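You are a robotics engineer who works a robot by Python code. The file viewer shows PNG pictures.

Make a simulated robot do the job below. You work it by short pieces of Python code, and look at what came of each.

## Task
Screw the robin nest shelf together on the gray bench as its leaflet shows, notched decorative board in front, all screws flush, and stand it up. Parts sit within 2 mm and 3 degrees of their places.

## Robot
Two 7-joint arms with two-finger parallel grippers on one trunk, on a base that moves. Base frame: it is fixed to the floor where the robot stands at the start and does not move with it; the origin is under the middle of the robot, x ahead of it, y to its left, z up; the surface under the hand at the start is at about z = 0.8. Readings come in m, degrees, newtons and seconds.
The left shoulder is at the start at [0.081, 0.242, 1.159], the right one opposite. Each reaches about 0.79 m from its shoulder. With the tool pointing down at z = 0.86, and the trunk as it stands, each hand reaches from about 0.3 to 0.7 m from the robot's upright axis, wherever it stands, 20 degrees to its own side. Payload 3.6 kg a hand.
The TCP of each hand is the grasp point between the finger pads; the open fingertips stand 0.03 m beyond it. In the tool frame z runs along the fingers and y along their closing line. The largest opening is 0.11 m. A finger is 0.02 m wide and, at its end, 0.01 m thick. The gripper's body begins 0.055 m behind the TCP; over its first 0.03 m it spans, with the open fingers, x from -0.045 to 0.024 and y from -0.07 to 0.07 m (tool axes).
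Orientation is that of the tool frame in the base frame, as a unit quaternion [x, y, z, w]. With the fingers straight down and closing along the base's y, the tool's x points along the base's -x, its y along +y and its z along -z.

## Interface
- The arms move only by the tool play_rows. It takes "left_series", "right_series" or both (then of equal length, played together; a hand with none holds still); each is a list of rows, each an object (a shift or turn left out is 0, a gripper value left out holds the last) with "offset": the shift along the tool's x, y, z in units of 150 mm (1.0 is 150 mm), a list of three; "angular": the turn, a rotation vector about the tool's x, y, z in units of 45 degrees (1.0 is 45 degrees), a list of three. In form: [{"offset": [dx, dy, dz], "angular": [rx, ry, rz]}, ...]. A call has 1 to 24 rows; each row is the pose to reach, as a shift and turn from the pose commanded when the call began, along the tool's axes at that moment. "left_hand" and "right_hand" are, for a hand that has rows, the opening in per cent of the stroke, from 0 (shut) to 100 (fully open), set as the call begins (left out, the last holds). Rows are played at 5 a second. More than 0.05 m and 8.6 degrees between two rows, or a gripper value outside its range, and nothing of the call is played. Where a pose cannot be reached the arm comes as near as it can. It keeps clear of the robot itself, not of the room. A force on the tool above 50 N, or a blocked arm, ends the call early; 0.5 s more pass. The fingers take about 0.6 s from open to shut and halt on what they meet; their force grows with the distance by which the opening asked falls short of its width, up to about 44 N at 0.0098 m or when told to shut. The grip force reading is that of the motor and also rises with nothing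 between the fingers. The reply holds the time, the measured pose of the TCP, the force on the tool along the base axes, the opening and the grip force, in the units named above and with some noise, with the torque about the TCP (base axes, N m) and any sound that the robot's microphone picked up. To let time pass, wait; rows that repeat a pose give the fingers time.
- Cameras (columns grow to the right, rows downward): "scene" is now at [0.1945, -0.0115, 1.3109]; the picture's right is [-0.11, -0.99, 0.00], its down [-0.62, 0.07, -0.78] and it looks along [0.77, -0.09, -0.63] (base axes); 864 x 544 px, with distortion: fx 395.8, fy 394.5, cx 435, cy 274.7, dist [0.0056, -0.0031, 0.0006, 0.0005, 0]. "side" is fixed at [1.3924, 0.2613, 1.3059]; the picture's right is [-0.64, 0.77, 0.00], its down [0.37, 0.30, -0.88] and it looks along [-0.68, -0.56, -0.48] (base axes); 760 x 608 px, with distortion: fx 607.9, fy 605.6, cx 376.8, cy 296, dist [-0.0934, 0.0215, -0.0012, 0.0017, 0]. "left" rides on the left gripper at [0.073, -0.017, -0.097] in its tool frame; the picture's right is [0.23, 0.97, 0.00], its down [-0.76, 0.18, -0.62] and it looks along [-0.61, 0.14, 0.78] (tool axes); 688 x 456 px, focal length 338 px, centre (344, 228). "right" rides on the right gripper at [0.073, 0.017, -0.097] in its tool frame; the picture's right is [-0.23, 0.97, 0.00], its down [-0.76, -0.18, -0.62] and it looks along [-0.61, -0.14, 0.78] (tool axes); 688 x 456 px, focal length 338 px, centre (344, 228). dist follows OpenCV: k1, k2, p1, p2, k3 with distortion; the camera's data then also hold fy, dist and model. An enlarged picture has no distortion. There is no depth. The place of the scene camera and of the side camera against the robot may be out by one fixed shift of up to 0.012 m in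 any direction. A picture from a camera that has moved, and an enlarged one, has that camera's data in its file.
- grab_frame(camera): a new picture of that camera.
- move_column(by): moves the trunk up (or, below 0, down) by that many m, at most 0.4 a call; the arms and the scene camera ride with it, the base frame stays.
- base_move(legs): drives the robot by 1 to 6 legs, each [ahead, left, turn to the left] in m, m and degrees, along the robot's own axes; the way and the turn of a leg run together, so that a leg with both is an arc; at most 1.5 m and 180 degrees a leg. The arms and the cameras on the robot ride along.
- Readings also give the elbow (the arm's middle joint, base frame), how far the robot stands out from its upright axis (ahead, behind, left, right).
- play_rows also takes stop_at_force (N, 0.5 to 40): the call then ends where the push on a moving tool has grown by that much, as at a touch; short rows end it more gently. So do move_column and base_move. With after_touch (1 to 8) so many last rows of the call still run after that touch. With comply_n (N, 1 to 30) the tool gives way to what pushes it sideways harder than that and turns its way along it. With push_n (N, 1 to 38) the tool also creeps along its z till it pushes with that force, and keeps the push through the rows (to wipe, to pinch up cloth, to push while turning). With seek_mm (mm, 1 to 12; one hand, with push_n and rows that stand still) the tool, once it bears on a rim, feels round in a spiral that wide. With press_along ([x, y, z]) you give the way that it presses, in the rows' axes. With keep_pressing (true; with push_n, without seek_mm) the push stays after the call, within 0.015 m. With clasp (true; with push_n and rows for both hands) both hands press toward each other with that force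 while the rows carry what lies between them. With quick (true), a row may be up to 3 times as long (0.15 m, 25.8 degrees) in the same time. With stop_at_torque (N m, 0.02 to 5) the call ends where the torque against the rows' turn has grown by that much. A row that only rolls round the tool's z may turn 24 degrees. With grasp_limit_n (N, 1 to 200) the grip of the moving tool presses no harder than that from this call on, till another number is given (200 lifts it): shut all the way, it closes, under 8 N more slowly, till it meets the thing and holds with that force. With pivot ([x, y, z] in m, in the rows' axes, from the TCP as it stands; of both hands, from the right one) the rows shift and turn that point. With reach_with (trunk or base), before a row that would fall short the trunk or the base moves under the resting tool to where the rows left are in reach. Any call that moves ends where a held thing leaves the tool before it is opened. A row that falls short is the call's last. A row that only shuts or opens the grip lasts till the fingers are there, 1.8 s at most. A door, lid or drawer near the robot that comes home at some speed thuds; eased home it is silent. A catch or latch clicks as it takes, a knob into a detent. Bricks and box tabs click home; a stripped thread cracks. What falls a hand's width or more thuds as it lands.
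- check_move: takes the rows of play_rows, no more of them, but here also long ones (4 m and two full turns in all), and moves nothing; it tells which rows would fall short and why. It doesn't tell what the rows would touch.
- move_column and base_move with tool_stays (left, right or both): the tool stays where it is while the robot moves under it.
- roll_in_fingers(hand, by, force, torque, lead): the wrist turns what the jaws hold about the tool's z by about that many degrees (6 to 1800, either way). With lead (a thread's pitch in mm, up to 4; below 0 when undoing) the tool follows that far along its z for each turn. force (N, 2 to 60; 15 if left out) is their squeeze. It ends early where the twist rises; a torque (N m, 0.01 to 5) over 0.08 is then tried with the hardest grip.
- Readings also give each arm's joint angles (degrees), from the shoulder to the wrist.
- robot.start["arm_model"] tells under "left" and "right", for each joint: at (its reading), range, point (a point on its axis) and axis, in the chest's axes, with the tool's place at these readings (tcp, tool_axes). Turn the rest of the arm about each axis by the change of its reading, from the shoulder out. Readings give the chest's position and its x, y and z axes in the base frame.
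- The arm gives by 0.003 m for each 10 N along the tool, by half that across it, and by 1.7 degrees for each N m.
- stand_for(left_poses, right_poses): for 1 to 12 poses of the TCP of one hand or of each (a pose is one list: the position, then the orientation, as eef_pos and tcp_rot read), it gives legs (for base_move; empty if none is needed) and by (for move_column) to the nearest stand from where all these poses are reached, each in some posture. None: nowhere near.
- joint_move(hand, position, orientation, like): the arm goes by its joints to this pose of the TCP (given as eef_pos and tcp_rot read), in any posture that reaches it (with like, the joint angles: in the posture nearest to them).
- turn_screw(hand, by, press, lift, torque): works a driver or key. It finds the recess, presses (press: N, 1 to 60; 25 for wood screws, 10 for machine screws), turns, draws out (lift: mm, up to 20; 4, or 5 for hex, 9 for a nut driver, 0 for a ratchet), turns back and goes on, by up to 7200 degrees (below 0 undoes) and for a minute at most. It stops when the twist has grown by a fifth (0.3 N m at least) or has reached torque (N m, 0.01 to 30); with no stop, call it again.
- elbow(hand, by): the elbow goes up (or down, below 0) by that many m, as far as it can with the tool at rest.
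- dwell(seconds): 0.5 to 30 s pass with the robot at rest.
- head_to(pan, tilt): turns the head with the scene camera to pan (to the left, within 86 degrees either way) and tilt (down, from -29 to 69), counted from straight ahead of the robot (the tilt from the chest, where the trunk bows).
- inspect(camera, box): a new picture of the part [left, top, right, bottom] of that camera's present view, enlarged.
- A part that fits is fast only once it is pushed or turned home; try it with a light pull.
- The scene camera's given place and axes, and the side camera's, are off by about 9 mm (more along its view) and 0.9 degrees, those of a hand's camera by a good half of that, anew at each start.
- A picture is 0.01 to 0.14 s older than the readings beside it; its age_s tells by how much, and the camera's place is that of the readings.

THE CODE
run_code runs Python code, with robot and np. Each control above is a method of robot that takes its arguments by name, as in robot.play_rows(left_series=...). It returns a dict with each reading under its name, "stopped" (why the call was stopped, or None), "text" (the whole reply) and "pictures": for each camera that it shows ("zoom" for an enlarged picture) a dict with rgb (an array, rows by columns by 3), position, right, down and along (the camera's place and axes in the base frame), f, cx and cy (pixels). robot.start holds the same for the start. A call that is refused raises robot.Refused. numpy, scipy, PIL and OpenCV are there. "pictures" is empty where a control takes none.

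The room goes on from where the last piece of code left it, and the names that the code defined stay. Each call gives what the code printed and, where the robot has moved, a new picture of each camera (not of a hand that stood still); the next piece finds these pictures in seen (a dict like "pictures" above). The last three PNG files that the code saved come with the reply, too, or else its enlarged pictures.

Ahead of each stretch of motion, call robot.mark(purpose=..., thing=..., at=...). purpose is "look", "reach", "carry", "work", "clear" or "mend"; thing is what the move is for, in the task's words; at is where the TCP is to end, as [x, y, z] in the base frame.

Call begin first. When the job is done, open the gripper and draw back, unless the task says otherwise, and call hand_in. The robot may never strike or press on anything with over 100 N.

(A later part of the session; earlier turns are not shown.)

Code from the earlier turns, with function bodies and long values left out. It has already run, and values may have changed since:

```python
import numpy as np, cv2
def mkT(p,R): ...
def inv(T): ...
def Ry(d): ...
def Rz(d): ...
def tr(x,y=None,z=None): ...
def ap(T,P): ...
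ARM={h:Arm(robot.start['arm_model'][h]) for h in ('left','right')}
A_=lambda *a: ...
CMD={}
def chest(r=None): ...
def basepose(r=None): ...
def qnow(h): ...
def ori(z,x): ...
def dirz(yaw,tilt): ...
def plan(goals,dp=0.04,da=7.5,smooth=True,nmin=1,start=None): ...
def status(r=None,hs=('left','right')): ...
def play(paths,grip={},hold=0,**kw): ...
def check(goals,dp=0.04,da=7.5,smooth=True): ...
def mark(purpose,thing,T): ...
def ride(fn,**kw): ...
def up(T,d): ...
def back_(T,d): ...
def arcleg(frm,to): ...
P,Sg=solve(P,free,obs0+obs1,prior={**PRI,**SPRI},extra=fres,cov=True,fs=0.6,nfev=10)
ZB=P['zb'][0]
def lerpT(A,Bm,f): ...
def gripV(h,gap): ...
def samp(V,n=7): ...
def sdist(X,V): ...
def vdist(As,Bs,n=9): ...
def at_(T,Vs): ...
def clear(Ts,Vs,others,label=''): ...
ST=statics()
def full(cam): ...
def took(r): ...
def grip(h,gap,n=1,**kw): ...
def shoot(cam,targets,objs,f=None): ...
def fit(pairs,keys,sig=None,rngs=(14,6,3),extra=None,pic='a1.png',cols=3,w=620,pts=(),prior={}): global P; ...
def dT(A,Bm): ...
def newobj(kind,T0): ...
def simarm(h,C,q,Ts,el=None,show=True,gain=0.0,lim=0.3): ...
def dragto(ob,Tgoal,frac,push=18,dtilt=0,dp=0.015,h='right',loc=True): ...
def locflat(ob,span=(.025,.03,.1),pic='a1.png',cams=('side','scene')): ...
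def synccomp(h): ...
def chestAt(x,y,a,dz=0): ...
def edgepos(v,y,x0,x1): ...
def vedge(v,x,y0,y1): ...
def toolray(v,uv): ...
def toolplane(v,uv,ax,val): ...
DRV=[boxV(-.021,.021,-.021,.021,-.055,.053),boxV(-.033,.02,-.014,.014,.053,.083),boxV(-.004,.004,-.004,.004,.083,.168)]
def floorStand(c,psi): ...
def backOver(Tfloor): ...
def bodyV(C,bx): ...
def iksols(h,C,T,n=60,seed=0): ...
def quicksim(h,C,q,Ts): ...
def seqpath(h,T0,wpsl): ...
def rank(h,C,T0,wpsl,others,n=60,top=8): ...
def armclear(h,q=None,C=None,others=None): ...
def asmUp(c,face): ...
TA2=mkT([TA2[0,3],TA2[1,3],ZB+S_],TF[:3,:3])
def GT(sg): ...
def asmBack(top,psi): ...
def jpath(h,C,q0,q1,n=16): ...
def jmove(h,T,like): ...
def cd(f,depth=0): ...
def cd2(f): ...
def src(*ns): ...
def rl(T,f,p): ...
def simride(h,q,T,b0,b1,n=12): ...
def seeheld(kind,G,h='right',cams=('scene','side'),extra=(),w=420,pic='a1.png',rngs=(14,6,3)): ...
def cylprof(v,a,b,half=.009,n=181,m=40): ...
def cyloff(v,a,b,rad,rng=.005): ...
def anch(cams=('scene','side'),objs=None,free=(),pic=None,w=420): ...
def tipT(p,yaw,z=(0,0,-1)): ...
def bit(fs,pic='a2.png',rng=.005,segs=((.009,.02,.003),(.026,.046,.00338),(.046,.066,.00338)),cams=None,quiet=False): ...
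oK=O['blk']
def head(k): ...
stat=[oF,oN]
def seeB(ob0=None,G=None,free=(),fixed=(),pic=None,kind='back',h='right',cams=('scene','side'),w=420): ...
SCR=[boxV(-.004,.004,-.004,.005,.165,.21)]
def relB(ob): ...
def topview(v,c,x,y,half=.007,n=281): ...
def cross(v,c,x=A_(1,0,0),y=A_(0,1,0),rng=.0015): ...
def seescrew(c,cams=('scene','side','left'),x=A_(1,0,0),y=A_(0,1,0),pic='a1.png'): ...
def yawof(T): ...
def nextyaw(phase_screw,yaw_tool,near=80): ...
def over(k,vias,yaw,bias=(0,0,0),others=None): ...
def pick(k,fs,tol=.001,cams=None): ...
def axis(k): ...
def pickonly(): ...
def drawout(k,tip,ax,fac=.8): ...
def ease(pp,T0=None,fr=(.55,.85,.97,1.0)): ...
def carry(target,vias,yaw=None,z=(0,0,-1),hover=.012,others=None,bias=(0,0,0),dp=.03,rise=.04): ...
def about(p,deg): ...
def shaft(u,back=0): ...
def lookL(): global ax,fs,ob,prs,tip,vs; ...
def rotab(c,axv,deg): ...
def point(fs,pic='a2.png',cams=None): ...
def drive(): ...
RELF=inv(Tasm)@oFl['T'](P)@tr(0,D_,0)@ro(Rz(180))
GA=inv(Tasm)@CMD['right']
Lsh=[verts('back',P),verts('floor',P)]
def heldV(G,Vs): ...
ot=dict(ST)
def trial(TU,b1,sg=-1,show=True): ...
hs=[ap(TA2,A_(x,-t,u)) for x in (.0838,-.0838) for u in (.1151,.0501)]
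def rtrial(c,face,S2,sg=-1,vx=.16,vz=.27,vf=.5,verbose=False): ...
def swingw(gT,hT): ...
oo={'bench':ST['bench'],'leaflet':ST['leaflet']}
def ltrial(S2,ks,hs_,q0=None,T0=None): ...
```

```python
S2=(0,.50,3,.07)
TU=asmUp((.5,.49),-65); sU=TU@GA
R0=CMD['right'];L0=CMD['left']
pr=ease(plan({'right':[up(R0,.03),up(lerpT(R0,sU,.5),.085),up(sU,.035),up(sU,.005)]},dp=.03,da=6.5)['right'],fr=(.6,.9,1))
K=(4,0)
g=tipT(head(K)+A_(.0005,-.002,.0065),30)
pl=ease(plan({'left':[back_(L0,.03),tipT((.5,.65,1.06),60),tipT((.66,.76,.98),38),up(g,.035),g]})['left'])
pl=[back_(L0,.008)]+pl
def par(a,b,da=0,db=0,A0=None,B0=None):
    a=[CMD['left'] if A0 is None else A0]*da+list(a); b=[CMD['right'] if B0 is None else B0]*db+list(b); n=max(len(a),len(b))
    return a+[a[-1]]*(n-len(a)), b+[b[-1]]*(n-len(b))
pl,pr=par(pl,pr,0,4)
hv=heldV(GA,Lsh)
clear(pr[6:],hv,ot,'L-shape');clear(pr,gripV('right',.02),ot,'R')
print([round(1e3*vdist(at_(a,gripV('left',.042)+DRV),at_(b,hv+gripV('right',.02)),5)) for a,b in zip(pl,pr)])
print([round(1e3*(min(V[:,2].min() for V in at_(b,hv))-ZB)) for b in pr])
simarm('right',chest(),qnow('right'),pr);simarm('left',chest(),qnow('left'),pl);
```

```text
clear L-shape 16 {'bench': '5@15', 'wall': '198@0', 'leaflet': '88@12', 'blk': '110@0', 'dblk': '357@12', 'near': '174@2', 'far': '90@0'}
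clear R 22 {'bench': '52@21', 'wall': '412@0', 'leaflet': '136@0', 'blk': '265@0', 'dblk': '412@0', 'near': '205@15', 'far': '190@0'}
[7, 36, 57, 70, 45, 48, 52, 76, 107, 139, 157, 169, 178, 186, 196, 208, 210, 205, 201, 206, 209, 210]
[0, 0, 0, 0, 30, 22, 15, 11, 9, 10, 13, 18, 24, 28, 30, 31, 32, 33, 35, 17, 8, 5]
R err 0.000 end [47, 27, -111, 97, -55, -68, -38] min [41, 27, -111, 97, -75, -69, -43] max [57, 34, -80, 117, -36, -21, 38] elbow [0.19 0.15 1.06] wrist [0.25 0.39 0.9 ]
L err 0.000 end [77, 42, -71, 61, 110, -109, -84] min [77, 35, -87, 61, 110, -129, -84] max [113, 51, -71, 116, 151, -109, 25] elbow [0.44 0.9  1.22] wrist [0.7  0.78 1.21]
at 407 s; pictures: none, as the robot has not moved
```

```python
pr0=ease(plan({'right':[up(R0,.04),up(lerpT(R0,sU,.5),.105),up(sU,.04),up(sU,.005)]},dp=.03,da=6.5)['right'],fr=(.6,.9,1))
pl0=[back_(L0,.008)]+ease(plan({'left':[back_(L0,.03),tipT((.5,.65,1.06),60),tipT((.66,.76,.98),38),up(g,.035),g]})['left'])
pl,pr=par(pl0,pr0,0,4)
print([round(1e3*vdist(at_(a,gripV('left',.042)+DRV),at_(b,hv+gripV('right',.02)),5)) for a,b in zip(pl,pr)])
print([round(1e3*(min(V[:,2].min() for V in at_(b,hv))-ZB)) for b in pr])
mark('carry','back board with floor',pr[-1])
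play({'left':pl,'right':pr});status()
def linked(ob,kind,REL):
    return dict(kind=kind,key=ob['key'],T=lambda P,ob=ob,REL=REL: ob['T'](P)@REL)
PARTS={'floor':RELF}
def seeA(T0,free=(),fixed=(),pic=None,cams=('scene','side'),w=420,rngs=(14,6,3),hand=()):
    ob=newobj('back',T0); parts=[ob]+[linked(ob,k.rstrip('NF'),R_) for k,R_ in PARTS.items()]
    allo=list(stat)+list(fixed)+list(free)+parts; fs={c:full(c) for c in list(cams)+list(hand)}; prs=[]
    for c in fs: prs+=shoot(c,allo,allo,fs[c])
    fit(prs,[ob['key']]+[o_['key'] for o_ in free],pic=pic,w=w,rngs=rngs,cols=4)
    return ob,{c:fs[c] for c in cams},prs
ob,fs,prs=seeA(CMD['right']@inv(GA),free=[oK],pic='a1.png',w=380)
print('vs TU',dT(ob['T'](P),TU))
tip,ax,vs=bit(fs,pic=None); print('to head',((head(K)+[0,0,.005]-tip)*1e3).round(2))
```

```text
[7, 36, 57, 70, 46, 35, 39, 66, 100, 127, 144, 160, 171, 179, 188, 198, 210, 208, 203, 201, 206, 209, 210]
[0, 0, 0, 0, 29, 36, 32, 29, 27, 28, 30, 35, 41, 44, 45, 45, 43, 41, 40, 34, 17, 8, 5]
 L p=[0.6987 0.783  1.0149] z=[-0.008  0.006 -1.   ] x=[ 0.865  0.502 -0.004] F=[-0.1  0.2 -3.6] M=[ 0.01 -0.02  0.  ] gap=0.0417 gf=43.7 q=[70, 40, -57, 60, 105, -118, -82] err=[-1.4  2.4 -0.7] mm 0.60 deg
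 R p=[0.4278 0.4662 0.9009] z=[ 0.905  0.425 -0.014] x=[0.012 0.008 1.   ] F=[ 0.7 -0.9 -4.9] M=[0.04 0.38 0.04] gap=0.0173 gf=43.7 q=[51, 26, -116, 97, -50, -73, -35] err=[1.9 0.3 1. ] mm 0.70 deg
sc:384/0.18 sc:235/0.37 sc:356/0.14 sc:418/0.14 sc:353/0.22 si:398/0.16 si:436/0.25 si:246/0.10 si:237/0.13 si:320/0.23
  shot79_scene [ 0.6  0.3 -0.8  0.4 -0.6  0.2] +- [0.1 0.1 0.1 0.2 0.2 0.1]
  back_38 [ 0.31  1.84 -1.83 -1.38  4.53  0.82] +- [0.03 0.05 0.05 0.25 0.25 0.26]
  blk0 [653.29 791.14 147.44] +- [0.02 0.03 0.31]
vs TU dp [-0.33  1.64  3.17] mm, dr [-0.08  0.26  0.05] deg
  bit scene [np.float64(1.22), np.float64(1.24), np.float64(1.2)] q 2.9 [-0.38  0.92  0.01]
  bit side [np.float64(1.1), np.float64(0.8), np.float64(0.5)] q 3.2 [ 0.99  0.1  -0.01]
  tip [0.6987 0.7852 0.8469] vs cmd [-1.65  5.15 -0.7 ] axis [ 0.004  0.011 -1.   ]
to head [ 1.17 -3.17 -0.8 ]
at 413 s; pictures: scene, right, left, side, a1.png
```

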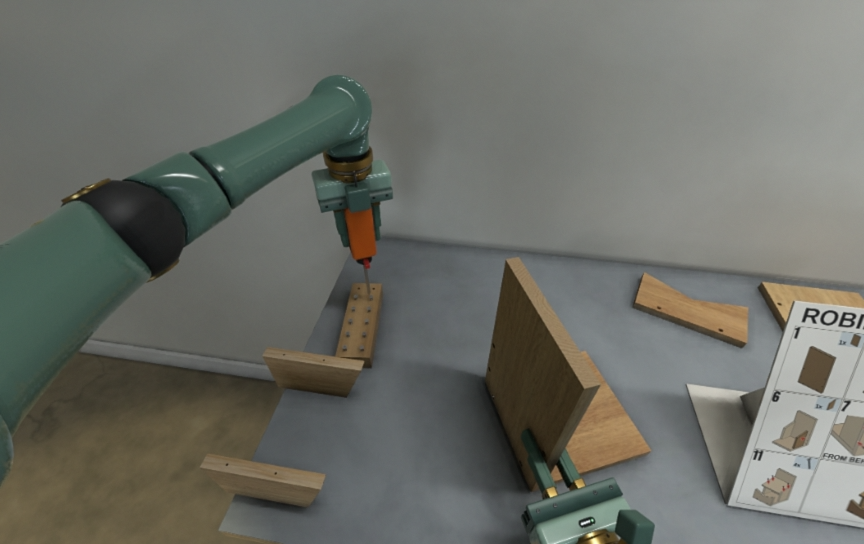

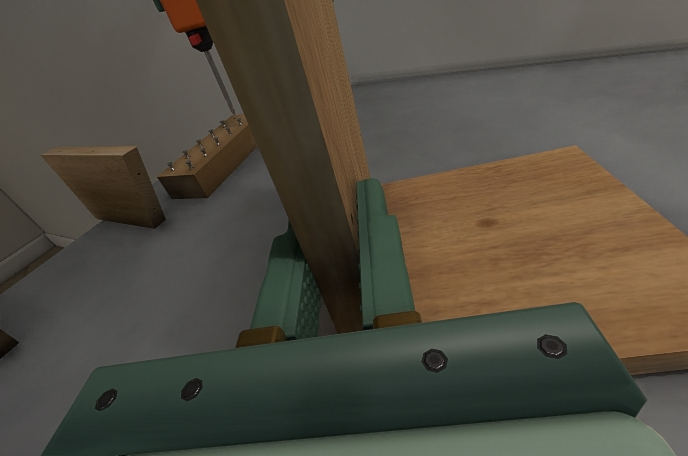

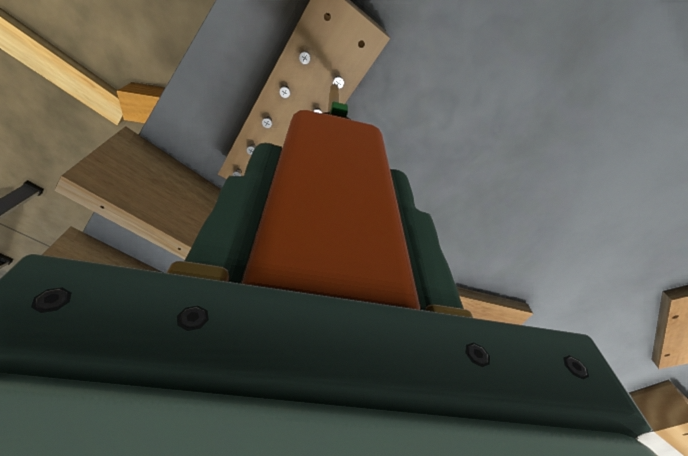

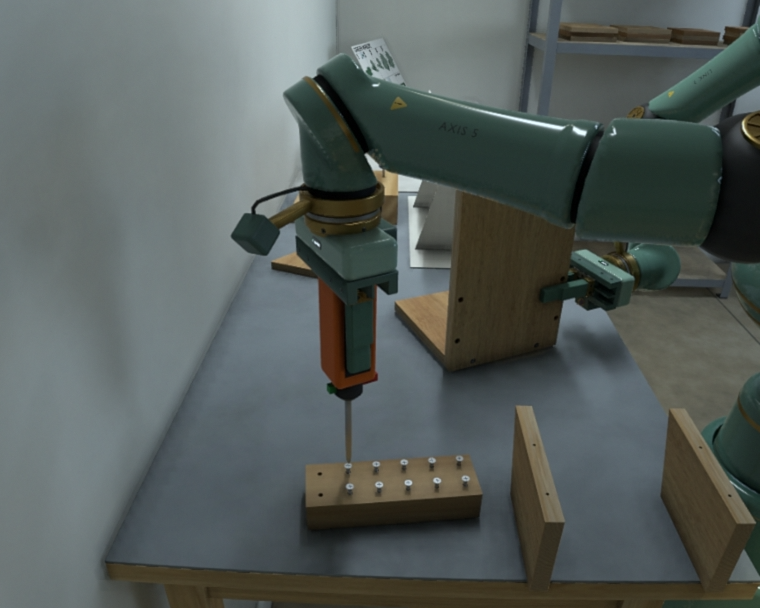

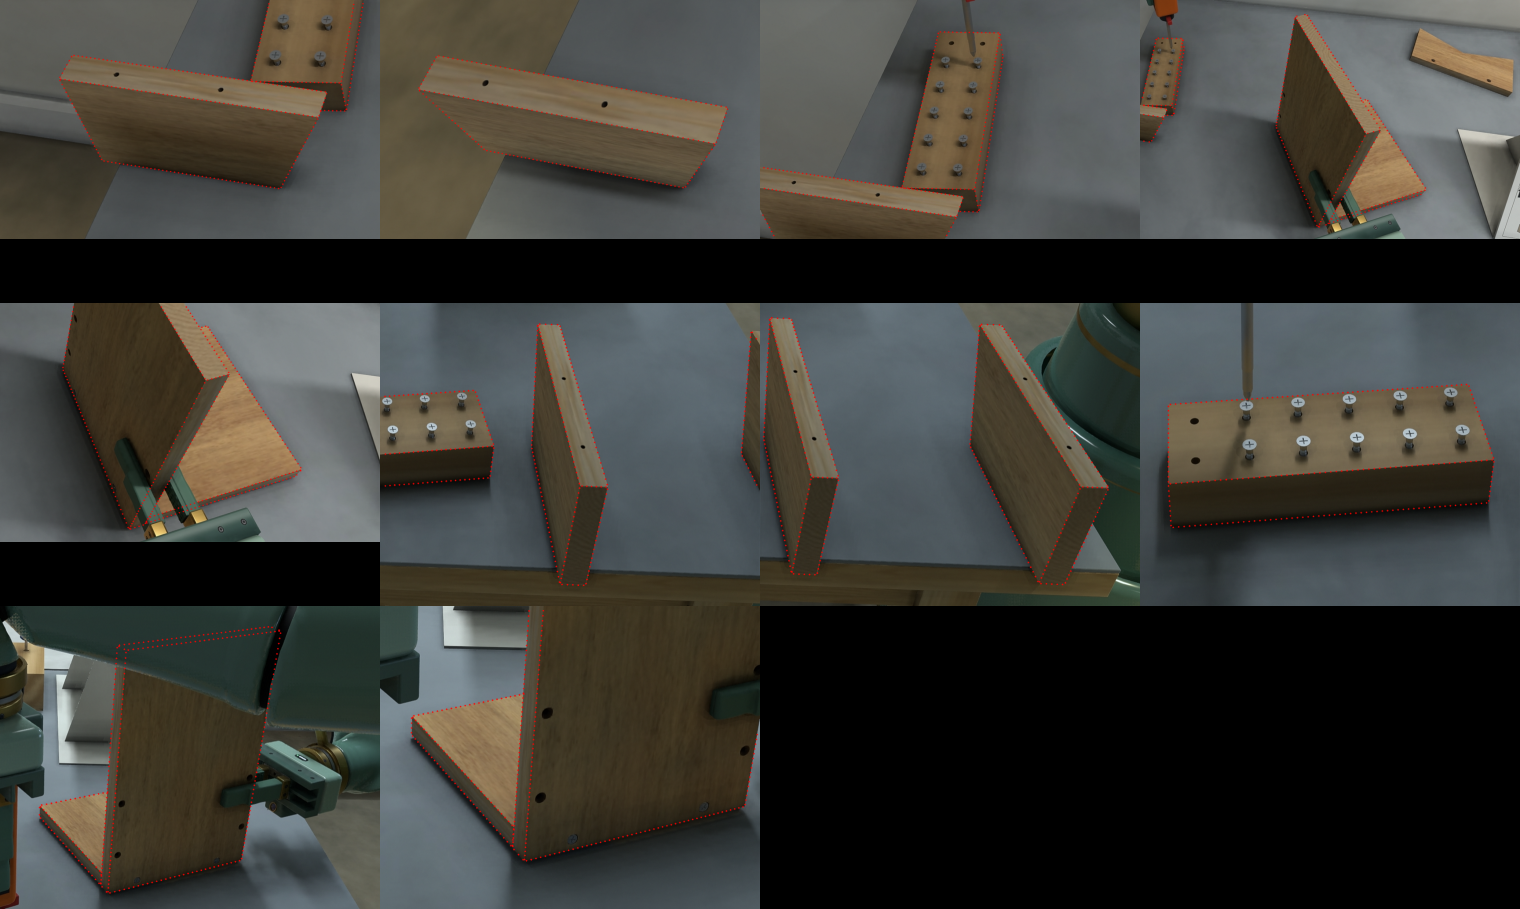

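```python
Tb=ob['T'](P); TUr=asmUp(Tb[:2,3],np.degrees(np.arctan2(Tb[1,1],Tb[0,1])))
gR=up(TUr@inv(Tb)@CMD['right'],-.0012)
gL=tr(A_(1.0,-2.3,-.3)*1e-3)@CMD['left']
mark('carry','back board with floor',gR)
play({'right':[lerpT(CMD['right'],gR,f) for f in (.5,.85,1)],'left':[lerpT(CMD['left'],gL,f) for f in (.5,.85,1)]}); status()
off=back_(gR,.055)
mark('clear','back board with floor',off)
grip('right',.05)
ob,fs,prs=seeA(TUr,free=[oK])
print('vs TU',dT(ob['T'](P),TUr)); TUm=ob['T'](P)
tip,ax,vs=bit(fs,pic=None); print('to head',((head(K)+[0,0,.005]-tip)*1e3).round(2))
# joint move to the hover over the top edge
Cc=chest(); C1=chestAt(*S2[:3],.119); gT=TUm@GT(-1); hov=Cc@inv(C1)@back_(gT,.10)
o2=dict(ot);o2['L']=at_(TUm,Lsh)
q1,e=ARM['right'].ik(inv(Cc)@hov,A_(105,15,-90,80,-128,113,12),it=60,margin=4); print(q1.round(),e)
for o_ in (back_(gR,.06),up(back_(gR,.075),.06),up(back_(gR,.075),.12),up(back_(gR,.08),.2)):
    q0,_=simarm('right',Cc,qnow('right'),plan({'right':[back_(gR,.05),o_]})['right'],show=False)
    Q,Ts=jpath('right',Cc,q0,q1,24)
    print(q0.round(),[round(1e3*vdist(at_(T,gripV('right',.05)),o2['L'],5)) for T in Ts]); 
    print('   dev',max(np.linalg.norm(T[:3,3]-lerpT(Ts[0],Ts[-1],i/23)[:3,3]) for i,T in enumerate(Ts)).round(3),'minz',min(T[2,3] for T in Ts).round(3))
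```

```text
L p=[0.7001 0.7803 1.0151] z=[-0.008  0.006 -1.   ] x=[ 0.865  0.502 -0.004] F=[ 0.9  1.  -3.2] M=[-0.01  0.02 -0.01] gap=0.0417 gf=44.0 q=[71, 39, -57, 60, 105, -118, -82] err=[-0.9  1.9 -0.2] mm 0.60 deg
 R p=[0.4264 0.467  0.8974] z=[ 0.907  0.421 -0.004] x=[0.003 0.003 1.   ] F=[-0.6  0.8 -4. ] M=[0.08 0.33 0.01] gap=0.0173 gf=44.6 q=[50, 26, -116, 96, -51, -73, -34] err=[1.  1.2 2.2] mm 0.80 deg
  > left_mean force: [0.02, -0.16, -3.31]
  > right_mean force: [-0.35, 0.26, -1.29]
sc:384/0.16 sc:235/0.39 sc:356/0.13 sc:423/0.14 sc:358/0.21 si:396/0.16 si:437/0.25 si:245/0.10 si:253/0.15 si:332/0.22
  shot80_scene [ 0.7  0.3 -0.7  0.3 -0.7  0.1] +- [0.1 0.1 0.1 0.2 0.2 0.1]
  back_39 [-0.23 -0.36 -0.16  0.87  0.26 -0.91] +- [0.03 0.05 0.06 0.26 0.27 0.28]
  blk0 [653.29 791.15 147.48] +- [0.02 0.03 0.32]
vs TU dp [-0.28 -0.24 -0.17] mm, dr [ 0.05  0.02 -0.05] deg
  bit scene [np.float64(1.34), np.float64(1.34), np.float64(1.3)] q 2.7 [-0.37  0.93  0.01]
  bit side [np.float64(0.86), np.float64(0.54), np.float64(0.24)] q 3.3 [ 0.99  0.1  -0.01]
  tip [0.7    0.7822 0.847 ] vs cmd [-1.44  4.45 -0.3 ] axis [ 0.004  0.011 -1.   ]
to head [-0.05 -0.16 -0.9 ]
[ 100.   12.  -89.   79. -122.  114.    8.] 3.150551743261962e-05
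[  46.   33. -118.  103.  -56.  -77.  -35.] [22, 7, -2, -8, -9, -9, -16, -19, -15, -10, -9, -9, -8, -8, -9, -8, -9, -8, 1, 14, 24, 33, 42, 54]
   dev 0.124 minz 0.896
[  50.   39. -118.  118.  -52.  -77.  -44.] [34, 9, -8, -8, -9, -8, -6, -9, -8, -14, -23, -10, -8, -9, -8, -15, -12, -9, -7, 8, 20, 32, 41, 54]
   dev 0.126 minz 0.956
[  54.   43. -115.  131.  -45.  -76.  -54.] [34, 11, -8, -5, -2, -4, -6, -11, -8, -9, -13, -9, -10, -16, -11, -16, -9, -8, -9, -1, 15, 28, 39, 54]
   dev 0.13 minz 1.012
[  59.   47. -111.  142.  -31.  -77.  -65.] [27, 18, -3, -3, -4, -5, -4, -11, -20, -19, -16, -12, -16, -13, -9, -8, -8, -3, -8, -8, 6, 23, 37, 54]
   dev 0.137 minz 1.053
at 415 s; pictures: scene, right, side, 956_zoom.png, 957_zoom.png, 958_zoom.png
```

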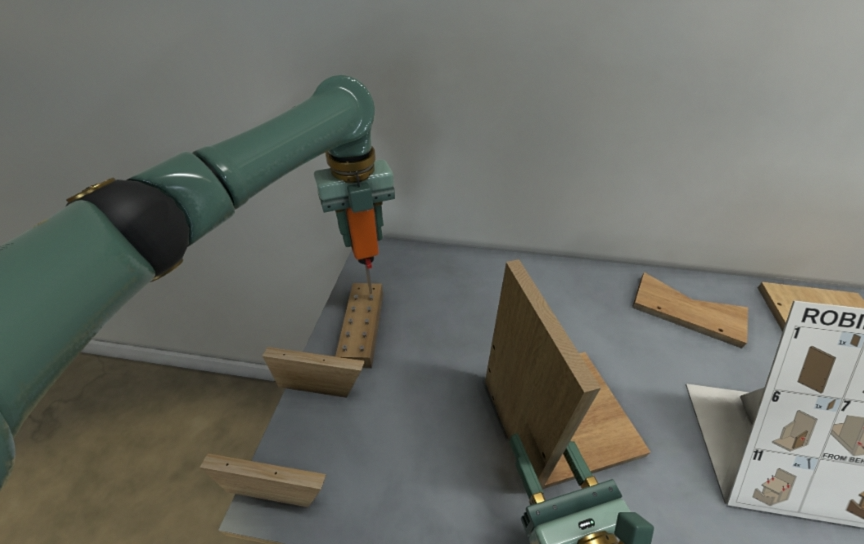

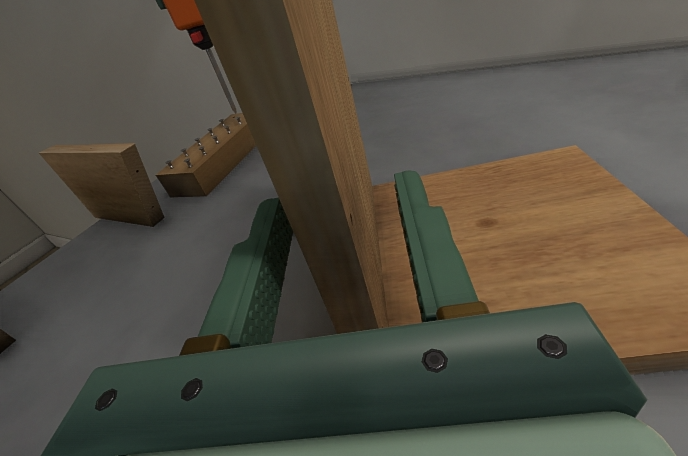

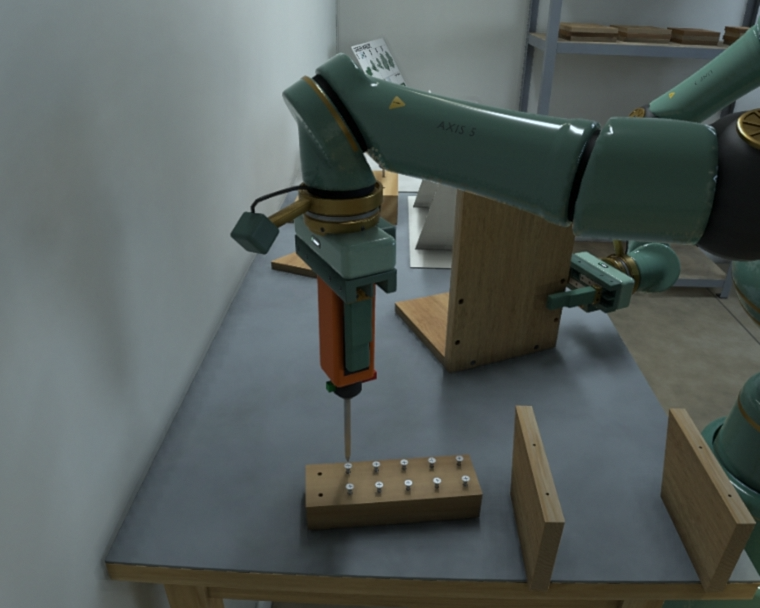

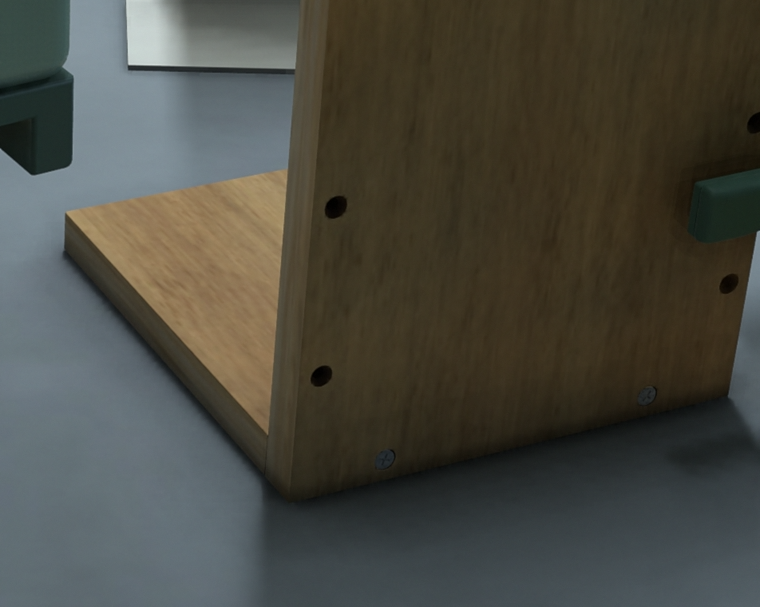

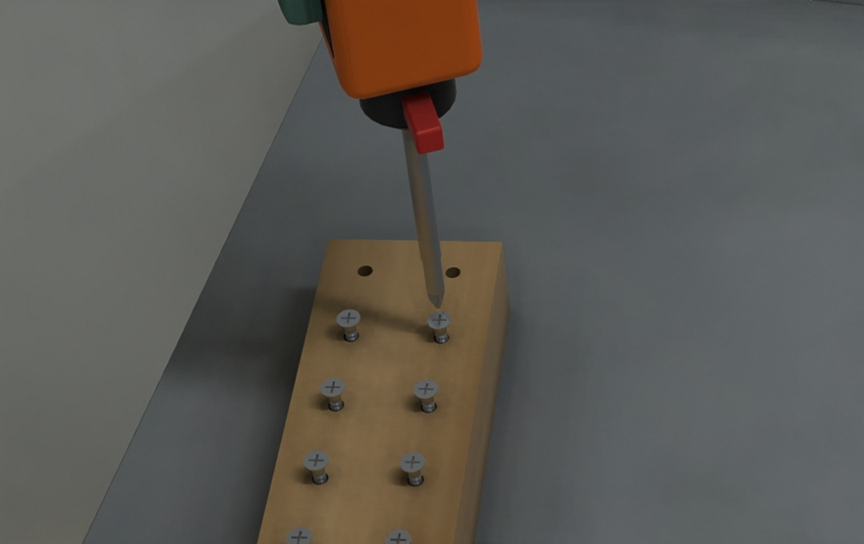

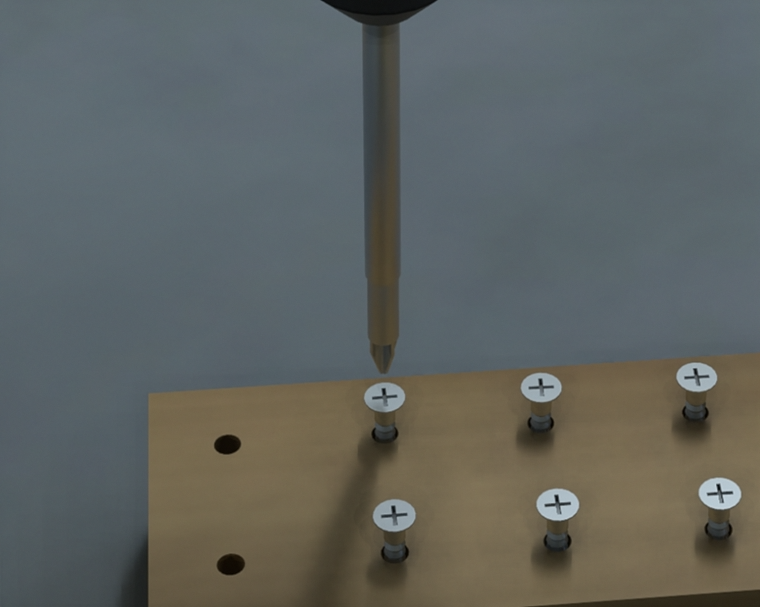

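```python
pickonly()
ob,fs,prs=seeA(TUm,free=[oK]); TUm=ob['T'](P)
tip,ax,vs=bit(fs);print((tip-axis(K))*1e3,(tip+.028*ax-axis(K))*1e3)
```

```text
> left_mean force: [-0.09, -0.06, -3.05]
  > right_mean force: [-0.05, 0.04, 0.0]
  > turned: 0.0
took 38.0 s, turned 66.1
 L p=[0.7017 0.7811 1.0255] z=[-0.008 -0.008 -1.   ] x=[-0.108  0.994 -0.007] F=[ 0.2 -0.1 -2.8] M=[-0.01  0.03 -0.02] gap=0.0417 gf=44.2 q=[73, 40, -61, 60, 108, -116, -16] err=[0. 0. 0.] mm 0.00 deg
sc:384/0.16 sc:234/0.38 sc:357/0.14 sc:420/0.13 sc:358/0.21 si:398/0.15 si:437/0.25 si:247/0.10 si:274/0.14 si:333/0.21
  shot81_scene [ 0.7  0.3 -0.7  0.3 -0.7  0.2] +- [0.1 0.1 0.1 0.2 0.2 0.1]
  back_40 [-0.01 -0.   -0.04 -0.08  0.05 -0.02] +- [0.03 0.05 0.06 0.25 0.26 0.28]
  blk0 [653.49 790.79 144.54] +- [0.02 0.03 0.32]
  bit scene [np.float64(2.16), np.float64(1.72), np.float64(1.3)] q 2.6 [-0.38  0.92 -0.  ]
  bit side [np.float64(-0.3), np.float64(-0.34), np.float64(-0.34)] q 3.8 [ 0.99  0.11 -0.01]
  tip [0.7003 0.7822 0.8575] vs cmd [-0.58  2.3  -0.01] axis [-0.01  0.01 -1.  ]
[ 0.2573  0.6048 16.3885] [ -0.0336   0.8861 -11.6132]
at 453 s; pictures: scene, left, side, a2.png
```

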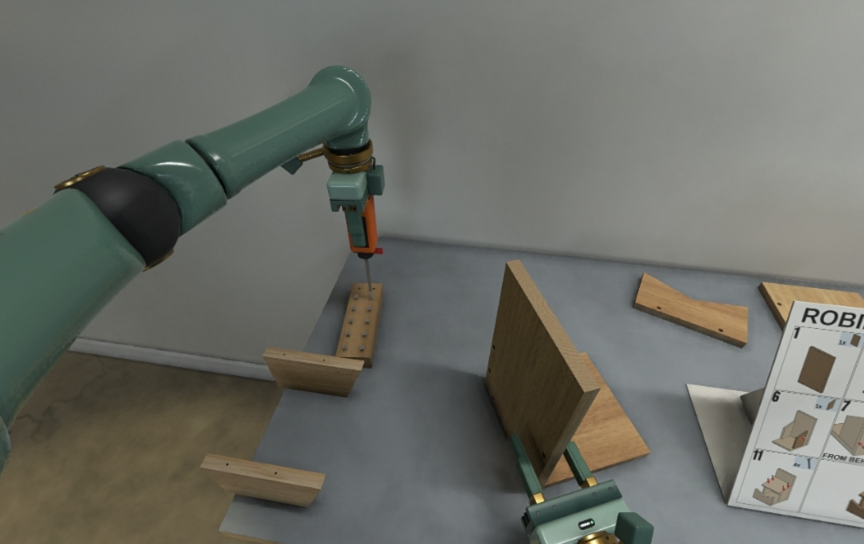

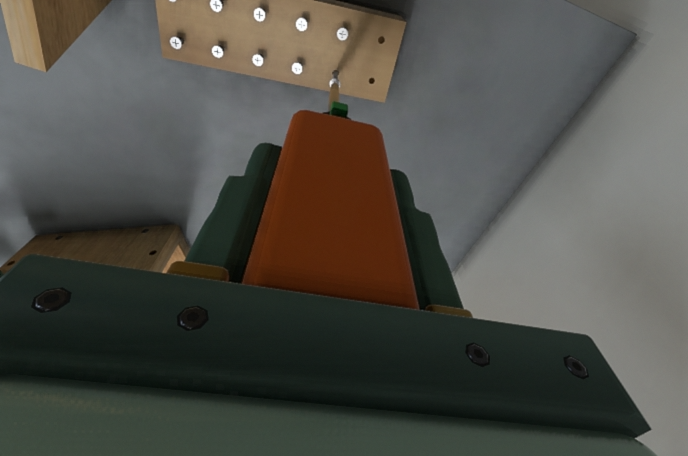

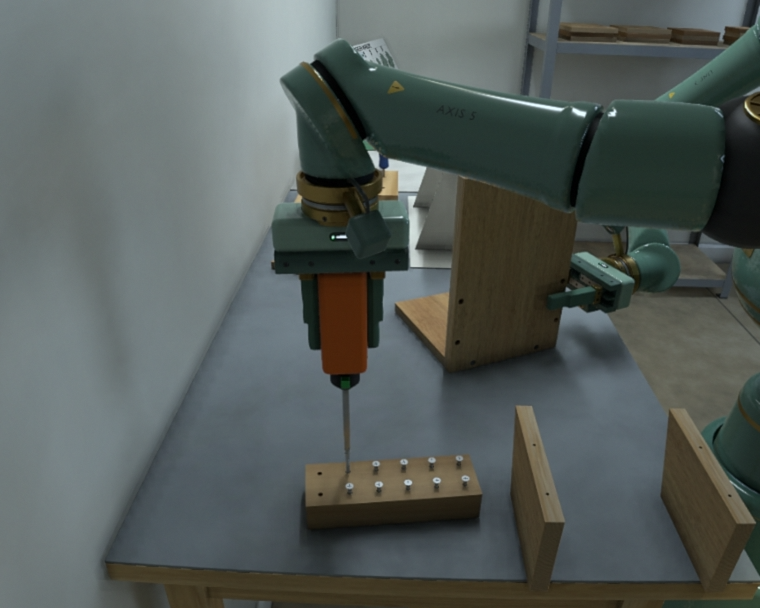

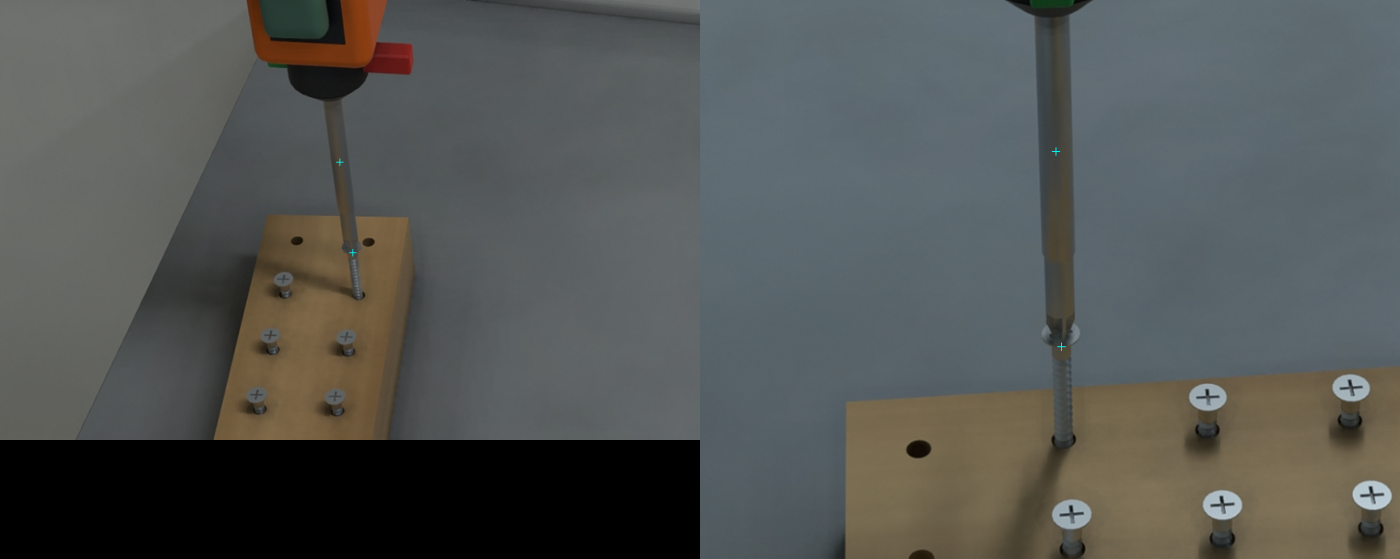

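```python
TIP=A_(.0022,.0003,.168); tipK,axK=tip,ax
Cc=chest(); C1=chestAt(*S2[:3],.119); gT=TUm@GT(-1); R0=CMD['right']; qR=qnow('right')
o2['L']=at_(TUm,Lsh)
gv=gripV('right',.05)
def cl(Ts,key='L',n=4): return min(vdist(at_(T,gv),o2[key],n) for T in Ts)
rs=np.random.RandomState(1); out=[]
for it in range(60):
    bk=rs.uniform(.06,.1); uz=rs.uniform(0,.12); lat=rs.uniform(-.03,.06); yw=rs.uniform(-10,35); pt_=rs.uniform(0,30)
    o_=tr(-lat*TUm[:3,1])@up(back_(R0,bk),uz); o_[:3,:3]=Rz(yw)@o_[:3,:3]@Ry(-pt_)
    pp=plan({'right':[back_(R0,.05),o_]})['right']
    Q,em,mg=quicksim('right',Cc,qR,pp)
    if em>.002 or mg<6: continue
    q0=Q[-1]
    hv_=tr(rs.uniform(0,.06)*TUm[:3,0])@back_(gT,rs.uniform(.10,.14))
    q1,e=ARM['right'].ik(inv(C1)@hv_,A_(105,15,-90,80,-128,113,12),it=40,margin=4)
    Qj,Ts=jpath('right',C1,q0,q1,14)
    c=cl(Ts); out.append((c,bk,uz,lat,yw,pt_,o_,hv_,q0,q1))
out.sort(key=lambda x:-x[0])
for x in out[:8]: print(np.round(x[:6],3),(inv(gT)@x[7])[:3,3].round(3),x[8].round(),x[9].round())
```

```text
[ 0.012  0.073  0.082  0.045 -9.177 22.504] [-0.059  0.    -0.13 ] [  43.   31. -105.  134.   -6.  -96.  -71.] [ 103.   20.  -86.   96. -121.  118.   15.]
[ 0.003  0.067  0.105 -0.021  8.95  28.737] [-0.032 -0.    -0.128] [  81.   44. -125.  138.   -3.  -60.  -72.] [ 103.   17.  -87.   88. -121.  117.   11.]
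[-0.001  0.082  0.101 -0.019  2.563 17.573] [-0.058  0.    -0.122] [  66.   47. -121.  137.  -22.  -69.  -63.] [ 102.   20.  -86.   96. -122.  117.   15.]
[-0.004  0.07   0.089 -0.012 16.161 29.101] [-0.051 -0.    -0.11 ] [  85.   42. -131.  134.  -12.  -51.  -70.] [ 100.   19.  -87.   95. -123.  116.   15.]
[-0.004  0.089  0.067 -0.029 -6.761 29.018] [-0.034 -0.    -0.108] [  59.   44. -113.  136.   -3.  -80.  -68.] [ 101.   17.  -88.   90. -122.  115.   13.]
[-0.006  0.06   0.074 -0.001 13.718 26.578] [-0.021  0.    -0.136] [  78.   40. -127.  131.  -14.  -56.  -68.] [ 104.   15.  -88.   85. -121.  118.    9.]
[-0.007  0.071  0.095 -0.021 10.155 27.258] [-0.018  0.    -0.112] [  80.   45. -127.  136.  -10.  -58.  -70.] [ 101.   15.  -88.   85. -122.  115.   10.]
[-0.007  0.061  0.092  0.036  1.686  7.712] [-0.038  0.    -0.114] [  54.   35. -117.  129.  -32.  -78.  -60.] [ 101.   18.  -87.   91. -122.  116.   13.]
at 453 s; pictures: none, as the robot has not moved
```

```python
gvs=[gv[i] for i in (0,1,4,6,7,8)]
LV=o2['L']
def cl(Ts):
    X=np.concatenate([samp(V,3) for V in gv]); return min(min(sdist(ap(T,X),V).min() for V in LV) for T in Ts)
rs=np.random.RandomState(2); out=[]
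o1=back_(R0,.065)
q_o1=quicksim('right',Cc,qR,[back_(R0,.03),o1])[0][-1]
o1r=C1@inv(Cc)@o1
import time as _t; t0=_t.time()
while _t.time()-t0<50:
    p=A_(rs.uniform(.28,.42),rs.uniform(.36,.58),rs.uniform(.92,1.16)); yw=rs.uniform(10,80); pt_=rs.uniform(-10,60)
    o_=mkT(p,ori(dirz(yw,90-pt_),dirz(yw,180-pt_))@Rz(rs.uniform(-40,40)))
    pp=plan({'right':[o_]},start={'right':o1r})['right']
    Q,em,mg=quicksim('right',C1,q_o1,pp)
    if em>.002 or mg<8: continue
    q0=Q[-1]
    hv_=tr(rs.uniform(0,.05)*TUm[:3,0])@back_(gT,rs.uniform(.10,.14))
    q1,e=ARM['right'].ik(inv(C1)@hv_,A_(105,15,-90,80,-128,113,12),it=30,margin=4)
    Qj,Ts=jpath('right',C1,q0,q1,14)
    c=min(cl(Ts),cl(pp[1:]) if len(pp)>1 else 1); out.append((c,len(pp),*p,yw,pt_,o_,hv_,q0,q1))
out.sort(key=lambda x:-x[0]); print(len(out))
for x in out[:10]: print(np.round(x[:7],3),(inv(gT)@x[8])[:3,3].round(3),x[9].round(),x[10].round())
print(o1r[:3,3],q_o1.round())
```

```text
653
[ 0.038  9.     0.29   0.574  1.029 22.215 49.538] [-0.033  0.    -0.124] [  16.   -5.  -67.  130.   33. -141.  -62.] [ 102.   17.  -87.   89. -122.  117.   11.]
[ 0.033  8.     0.303  0.515  0.982 41.885 58.518] [-0.047  0.    -0.136] [  64.   24.  -95.  135.   60. -104.  -69.] [ 104.   18.  -86.   92. -121.  118.   13.]
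[ 0.033  9.     0.359  0.576  1.075 31.444 59.657] [-0.036  0.    -0.116] [ 93.  10. -97. 121.  85. -99. -98.] [ 101.   17.  -87.   90. -122.  116.   13.]
[ 0.032  7.     0.323  0.53   0.994 66.208 44.336] [-0.022  0.    -0.134] [  91.   27. -122.  133.   29.  -53.  -76.] [ 104.   15.  -88.   85. -121.  117.    9.]
[ 0.031  9.     0.341  0.538  1.017 55.354 57.344] [-0.039  0.    -0.134] [ 109.   13. -125.  129.   55.  -55. -105.] [ 103.   18.  -87.   90. -121.  118.   12.]
[ 0.031  7.     0.347  0.576  1.108 11.009 35.288] [-0.007 -0.    -0.102] [  35.   -7.  -69.  127.   42. -156.  -99.] [ 100.   13.  -89.   82. -122.  114.    9.]
[ 0.031  8.     0.343  0.562  1.079 69.208 47.905] [-0.046  0.    -0.138] [ 120.   15. -127.  130.   44.  -36.  -97.] [ 104.   18.  -86.   92. -121.  118.   12.]
[ 0.031  7.     0.348  0.572  1.122 23.266 17.572] [-0.034  0.    -0.134] [  41.    7.  -79.  135.   15. -122.  -80.] [ 103.   17.  -87.   89. -121.  118.   11.]
[ 0.031  7.     0.351  0.547  1.067 34.375 50.754] [-0.039  0.    -0.13 ] [  69.   17.  -84.  132.   71. -117.  -69.] [ 103.   17.  -87.   90. -121.  117.   12.]
[ 0.031  7.     0.319  0.579  0.998 17.392 40.962] [-0.026  0.    -0.139] [  27.    3.  -77.  123.   24. -127.  -72.] [ 104.   16.  -87.   86. -121.  118.    9.]
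[0.3357 0.4777 0.8931] [  47.   33. -120.  104.  -55.  -79.  -34.]
at 453 s; pictures: none, as the robot has not moved
```

```python
rs=np.random.RandomState(3); out=[]; C2=chestAt(*S2); hT=TA2@GT(-1)
hov=back_(gT,.09)
t0=_t.time()
while _t.time()-t0<50:
    f1=rs.uniform(.3,.75); 
    m=lerpT(o1r,hov,f1); m[:3,:3]=Rz(rs.uniform(-25,25))@m[:3,:3]; m[:3,3]=ap(TUm,A_(rs.uniform(.11,.2),rs.uniform(-.09,.02),rs.uniform(.12,.28)))
    m2=lerpT(m,hov,rs.uniform(.4,.9)); m2[:3,3]=ap(TUm,A_(rs.uniform(.09,.14),rs.uniform(-.03,0),rs.uniform(.29,.33)))
    pp=plan({'right':[m,m2,hov]},start={'right':o1r})['right']
    Q,em,mg=quicksim('right',C1,q_o1,pp)
    if em>.002 or mg<6: continue
    c=cl(pp[:-1])
    if c<.012: continue
    q=Q[-1]
    for f in np.linspace(0,1,4)[1:]: q,e=ARM['right'].ik(inv(chestAt(*S2[:3],.119+f*(S2[3]-.119)))@back_(gT,.09-.09*f),q,it=9,margin=2)
    Ts2,e2=seqpath('right',gT,swingw(gT,hT));Q2,em2,mg2=quicksim('right',C2,q,Ts2)
    out.append((min(mg,mg2),c,len(pp),np.abs(np.diff(Q,axis=0)).max(),em2,m,m2,Q[-1],Q2[-1],Q[:,3].max()))
out.sort(key=lambda x:-x[0]+.1*x[3]); print(len(out))
for x in out[:10]: print(np.round(x[:5],3),ap(inv(TUm),x[5][:3,3]).round(3),x[7].round(),x[8].round(),round(x[9]))
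```

```text
66
[ 8.301  0.018 17.    17.898  0.   ] [ 0.162 -0.055  0.14 ] [  86.   10.  -71.   80.  128. -134.  -86.] [  24.  -12.  -23.   67.  108.  -72. -164.] 132
[ 7.709  0.02  17.    18.114  0.   ] [ 0.162 -0.022  0.135] [  86.   10.  -70.   80.  129. -135.  -85.] [  23.  -13.  -22.   67.  107.  -73. -163.] 136
[ 7.727  0.014 15.    19.011  0.   ] [ 0.126 -0.079  0.2  ] [  87.   11.  -72.   80.  128. -133.  -87.] [  24.  -11.  -25.   67.  110.  -70. -164.] 133
[ 7.344  0.016 15.    20.176  0.   ] [ 0.157 -0.083  0.175] [  87.   11.  -72.   80.  128. -133.  -87.] [  24.  -11.  -25.   67.  109.  -71. -164.] 137
[ 7.114  0.021 17.    20.051  0.   ] [ 0.184 -0.08   0.125] [  84.   10.  -68.   80.  129. -138.  -83.] [  22.  -15.  -18.   67.  104.  -77. -162.] 136
[ 6.836  0.013 17.    18.069  0.   ] [0.187 0.004 0.133] [  88.   11.  -73.   80.  129. -131.  -87.] [  25.  -10.  -27.   67.  111.  -69. -165.] 137
[ 6.522  0.015 16.    16.807  0.   ] [ 0.13  -0.056  0.216] [  89.   11.  -75.   80.  129. -129.  -89.] [  25.   -8.  -29.   67.  113.  -67. -165.] 134
[ 6.373  0.015 17.    15.589  0.   ] [ 0.161 -0.087  0.135] [  89.   11.  -75.   80.  129. -129.  -89.] [  25.   -8.  -30.   67.  113.  -67. -166.] 132
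[ 6.456  0.017 17.    16.571  0.   ] [ 0.151 -0.077  0.173] [  84.    9.  -67.   80.  129. -139.  -83.] [  22.  -16.  -17.   67.  104.  -78. -162.] 130
[ 6.637  0.019 16.    19.594  0.   ] [ 0.14  -0.057  0.196] [  86.   10.  -70.   80.  129. -135.  -85.] [  23.  -12.  -22.   67.  107.  -73. -163.] 137
at 453 s; pictures: none, as the robot has not moved
```

```python
best=out[1]; VIA=(best[5],best[6])
drawout(K,tipK,axK,fac=.6)
fs={c:full(c) for c in ('scene','side')}
pt,tip,ax,vs=point(fs)
```

```text
centre by [ 0.02 -0.53  0.  ]
  tip [0.6999 0.782  0.8884] vs cmd [-0.43  0.48  0.88] axis [-0.01   0.012 -1.   ]
  screw ['scene -0.46 q1.4', 'side -0.30 q2.7']
at 455 s; pictures: scene, left, side, a2.png
```

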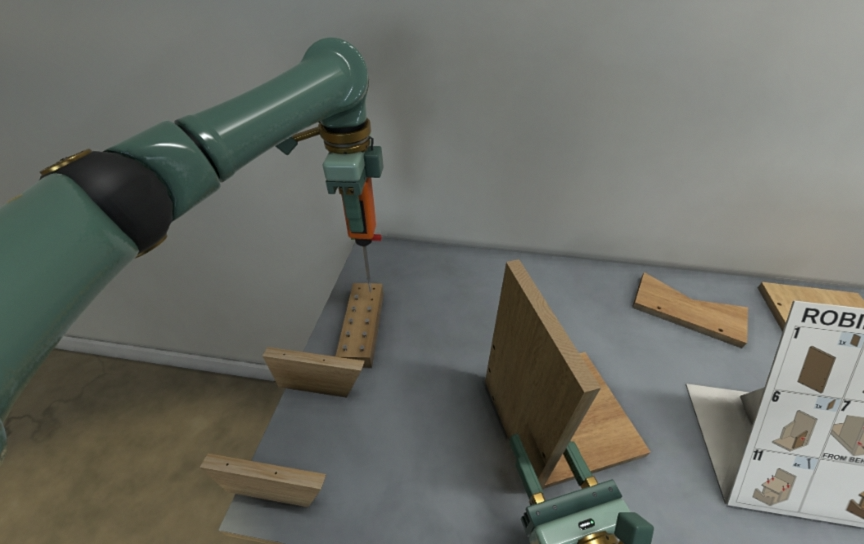

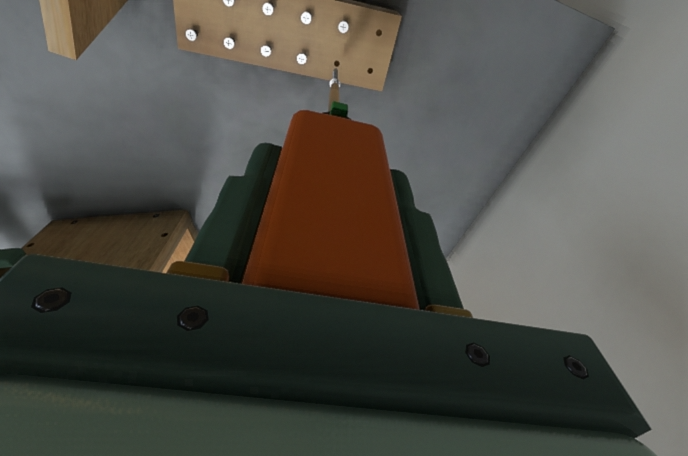

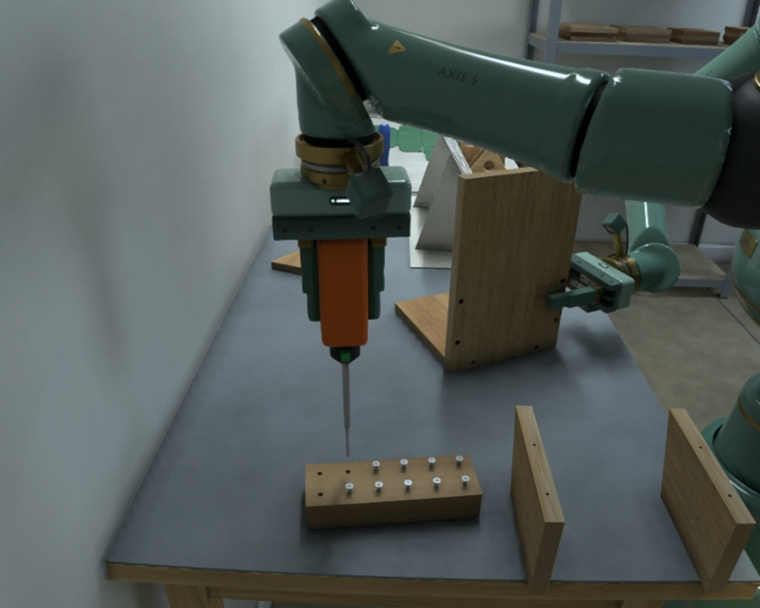

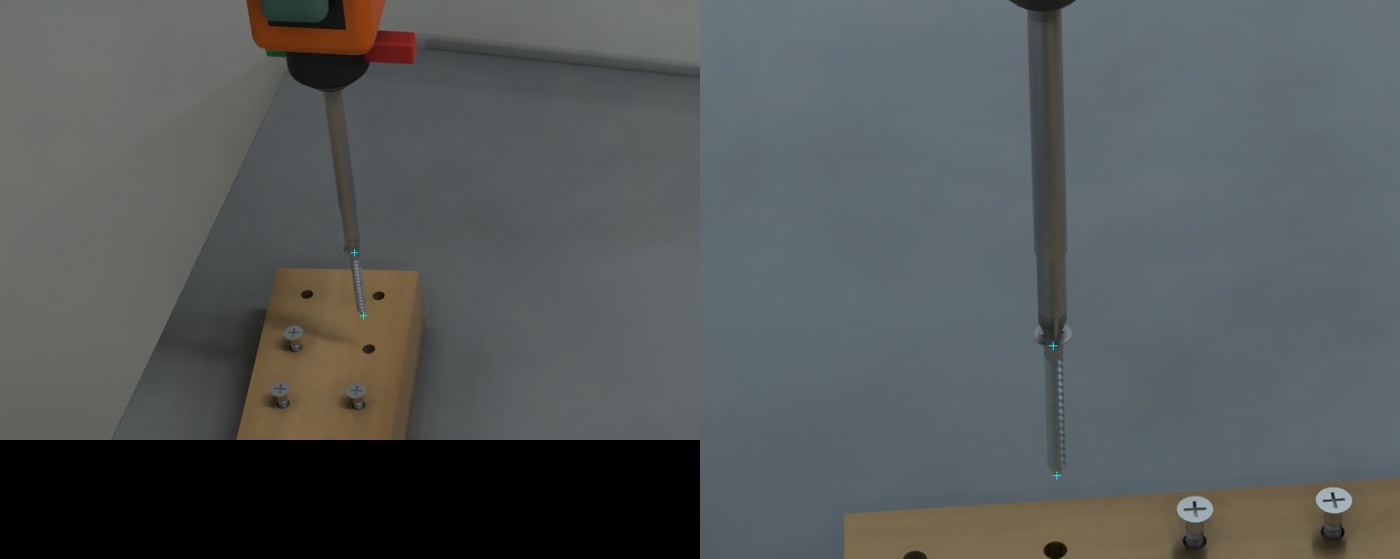

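```python
L0=CMD['left']
park=tipT((.503,.992,1.10),85)
pl=plan({'left':[up(L0,.06),tipT((.62,.87,1.05),92),park]},dp=.03)['left']; pl=[lerpT(L0,pl[0],.4)]+pl[:-1]+[lerpT(pl[-2],pl[-1],.6),pl[-1]]
pr=plan({'right':[o1]},dp=.02)['right']
pl,pr=par(pl,pr)
clear(pl,SCR+DRV,ot)
mark('clear','back board with floor',o1)
play({'left':pl,'right':pr})
mark('reach','back board with floor',o1r)
r=ride(robot.base_move,legs=[arcleg(basepose(),S2[:3])])
print(basepose()); status()
hov=back_(gT,.09)
pp=plan({'right':[VIA[0],VIA[1],hov]})['right']
simarm('right',chest(),qnow('right'),pp); print(cl(pp[:-1]))
src('check')
check({'right':[VIA[0],VIA[1],hov]})
```

```text
clear  16 {'bench': '59@0', 'wall': '210@0', 'leaflet': '547@0', 'blk': '15@0', 'dblk': '776@0', 'near': '237@15', 'far': '148@9'}
  > left hand out of reach, approached as far as the arm can: row 15 (row 15: joint 1, 5 at its end (1 is at the shoulder); short by 0.007 m and 0.0 degrees)
[0.0026 0.4988 2.9   ]
 L p=[0.3187 1.0369 1.267 ] z=[ 0.     0.002 -1.   ] x=[-0.224  0.974  0.002] F=[-0.4  0.2 -3.4] M=[ 0.02  0.01 -0.02] gap=0.0417 gf=43.7 q=[166, 83, -136, 97, 165, -153, -3] err=[14.7 -8.4 -1.9] mm 0.66 deg
 R p=[0.3381 0.4797 0.8969] z=[ 0.74   0.672 -0.007] x=[0.004 0.006 1.   ] F=[ 0.1 -0.5 -0.4] M=[-0.03 -0.   -0.04] gap=0.0504 gf=0.0 q=[46, 33, -118, 104, -56, -78, -34] err=[-0.   2.1  2.1] mm 0.83 deg
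R err 0.000 end [87, 11, -72, 80, 128, -132, -87] min [46, 11, -117, 80, -48, -132, -87] max [87, 40, -72, 136, 129, -75, -41] elbow [0.37 0.25 1.25] wrist [0.5  0.5  1.32]
0.01981898402850798
check (goals, dp=0.04, da=7.5, smooth=True) | plan goals, dp da, smooth (4) =>paths len next iter paths .values (0) (1) (1) (1) =>n np .unique np .linspace 0 n 1 - min n 24 (2) (3) .round (0) .astype int (1) (1) =>idx | robot .check_move () bmap0 paths .items (0) h p i bmap0 for un2 =>h, p h '_series' + rows CMD h [] idx i L0 for =>i, p i [] app << END =>i (2) map_add2 << END =>i =>p =>h dict_merge1 (1) =>r print 'check(%d rows):' n % r 'text' [] (2) ; r RET  

check(17 rows): every row is in reach
at 461 s; pictures: scene, right, left, side
```

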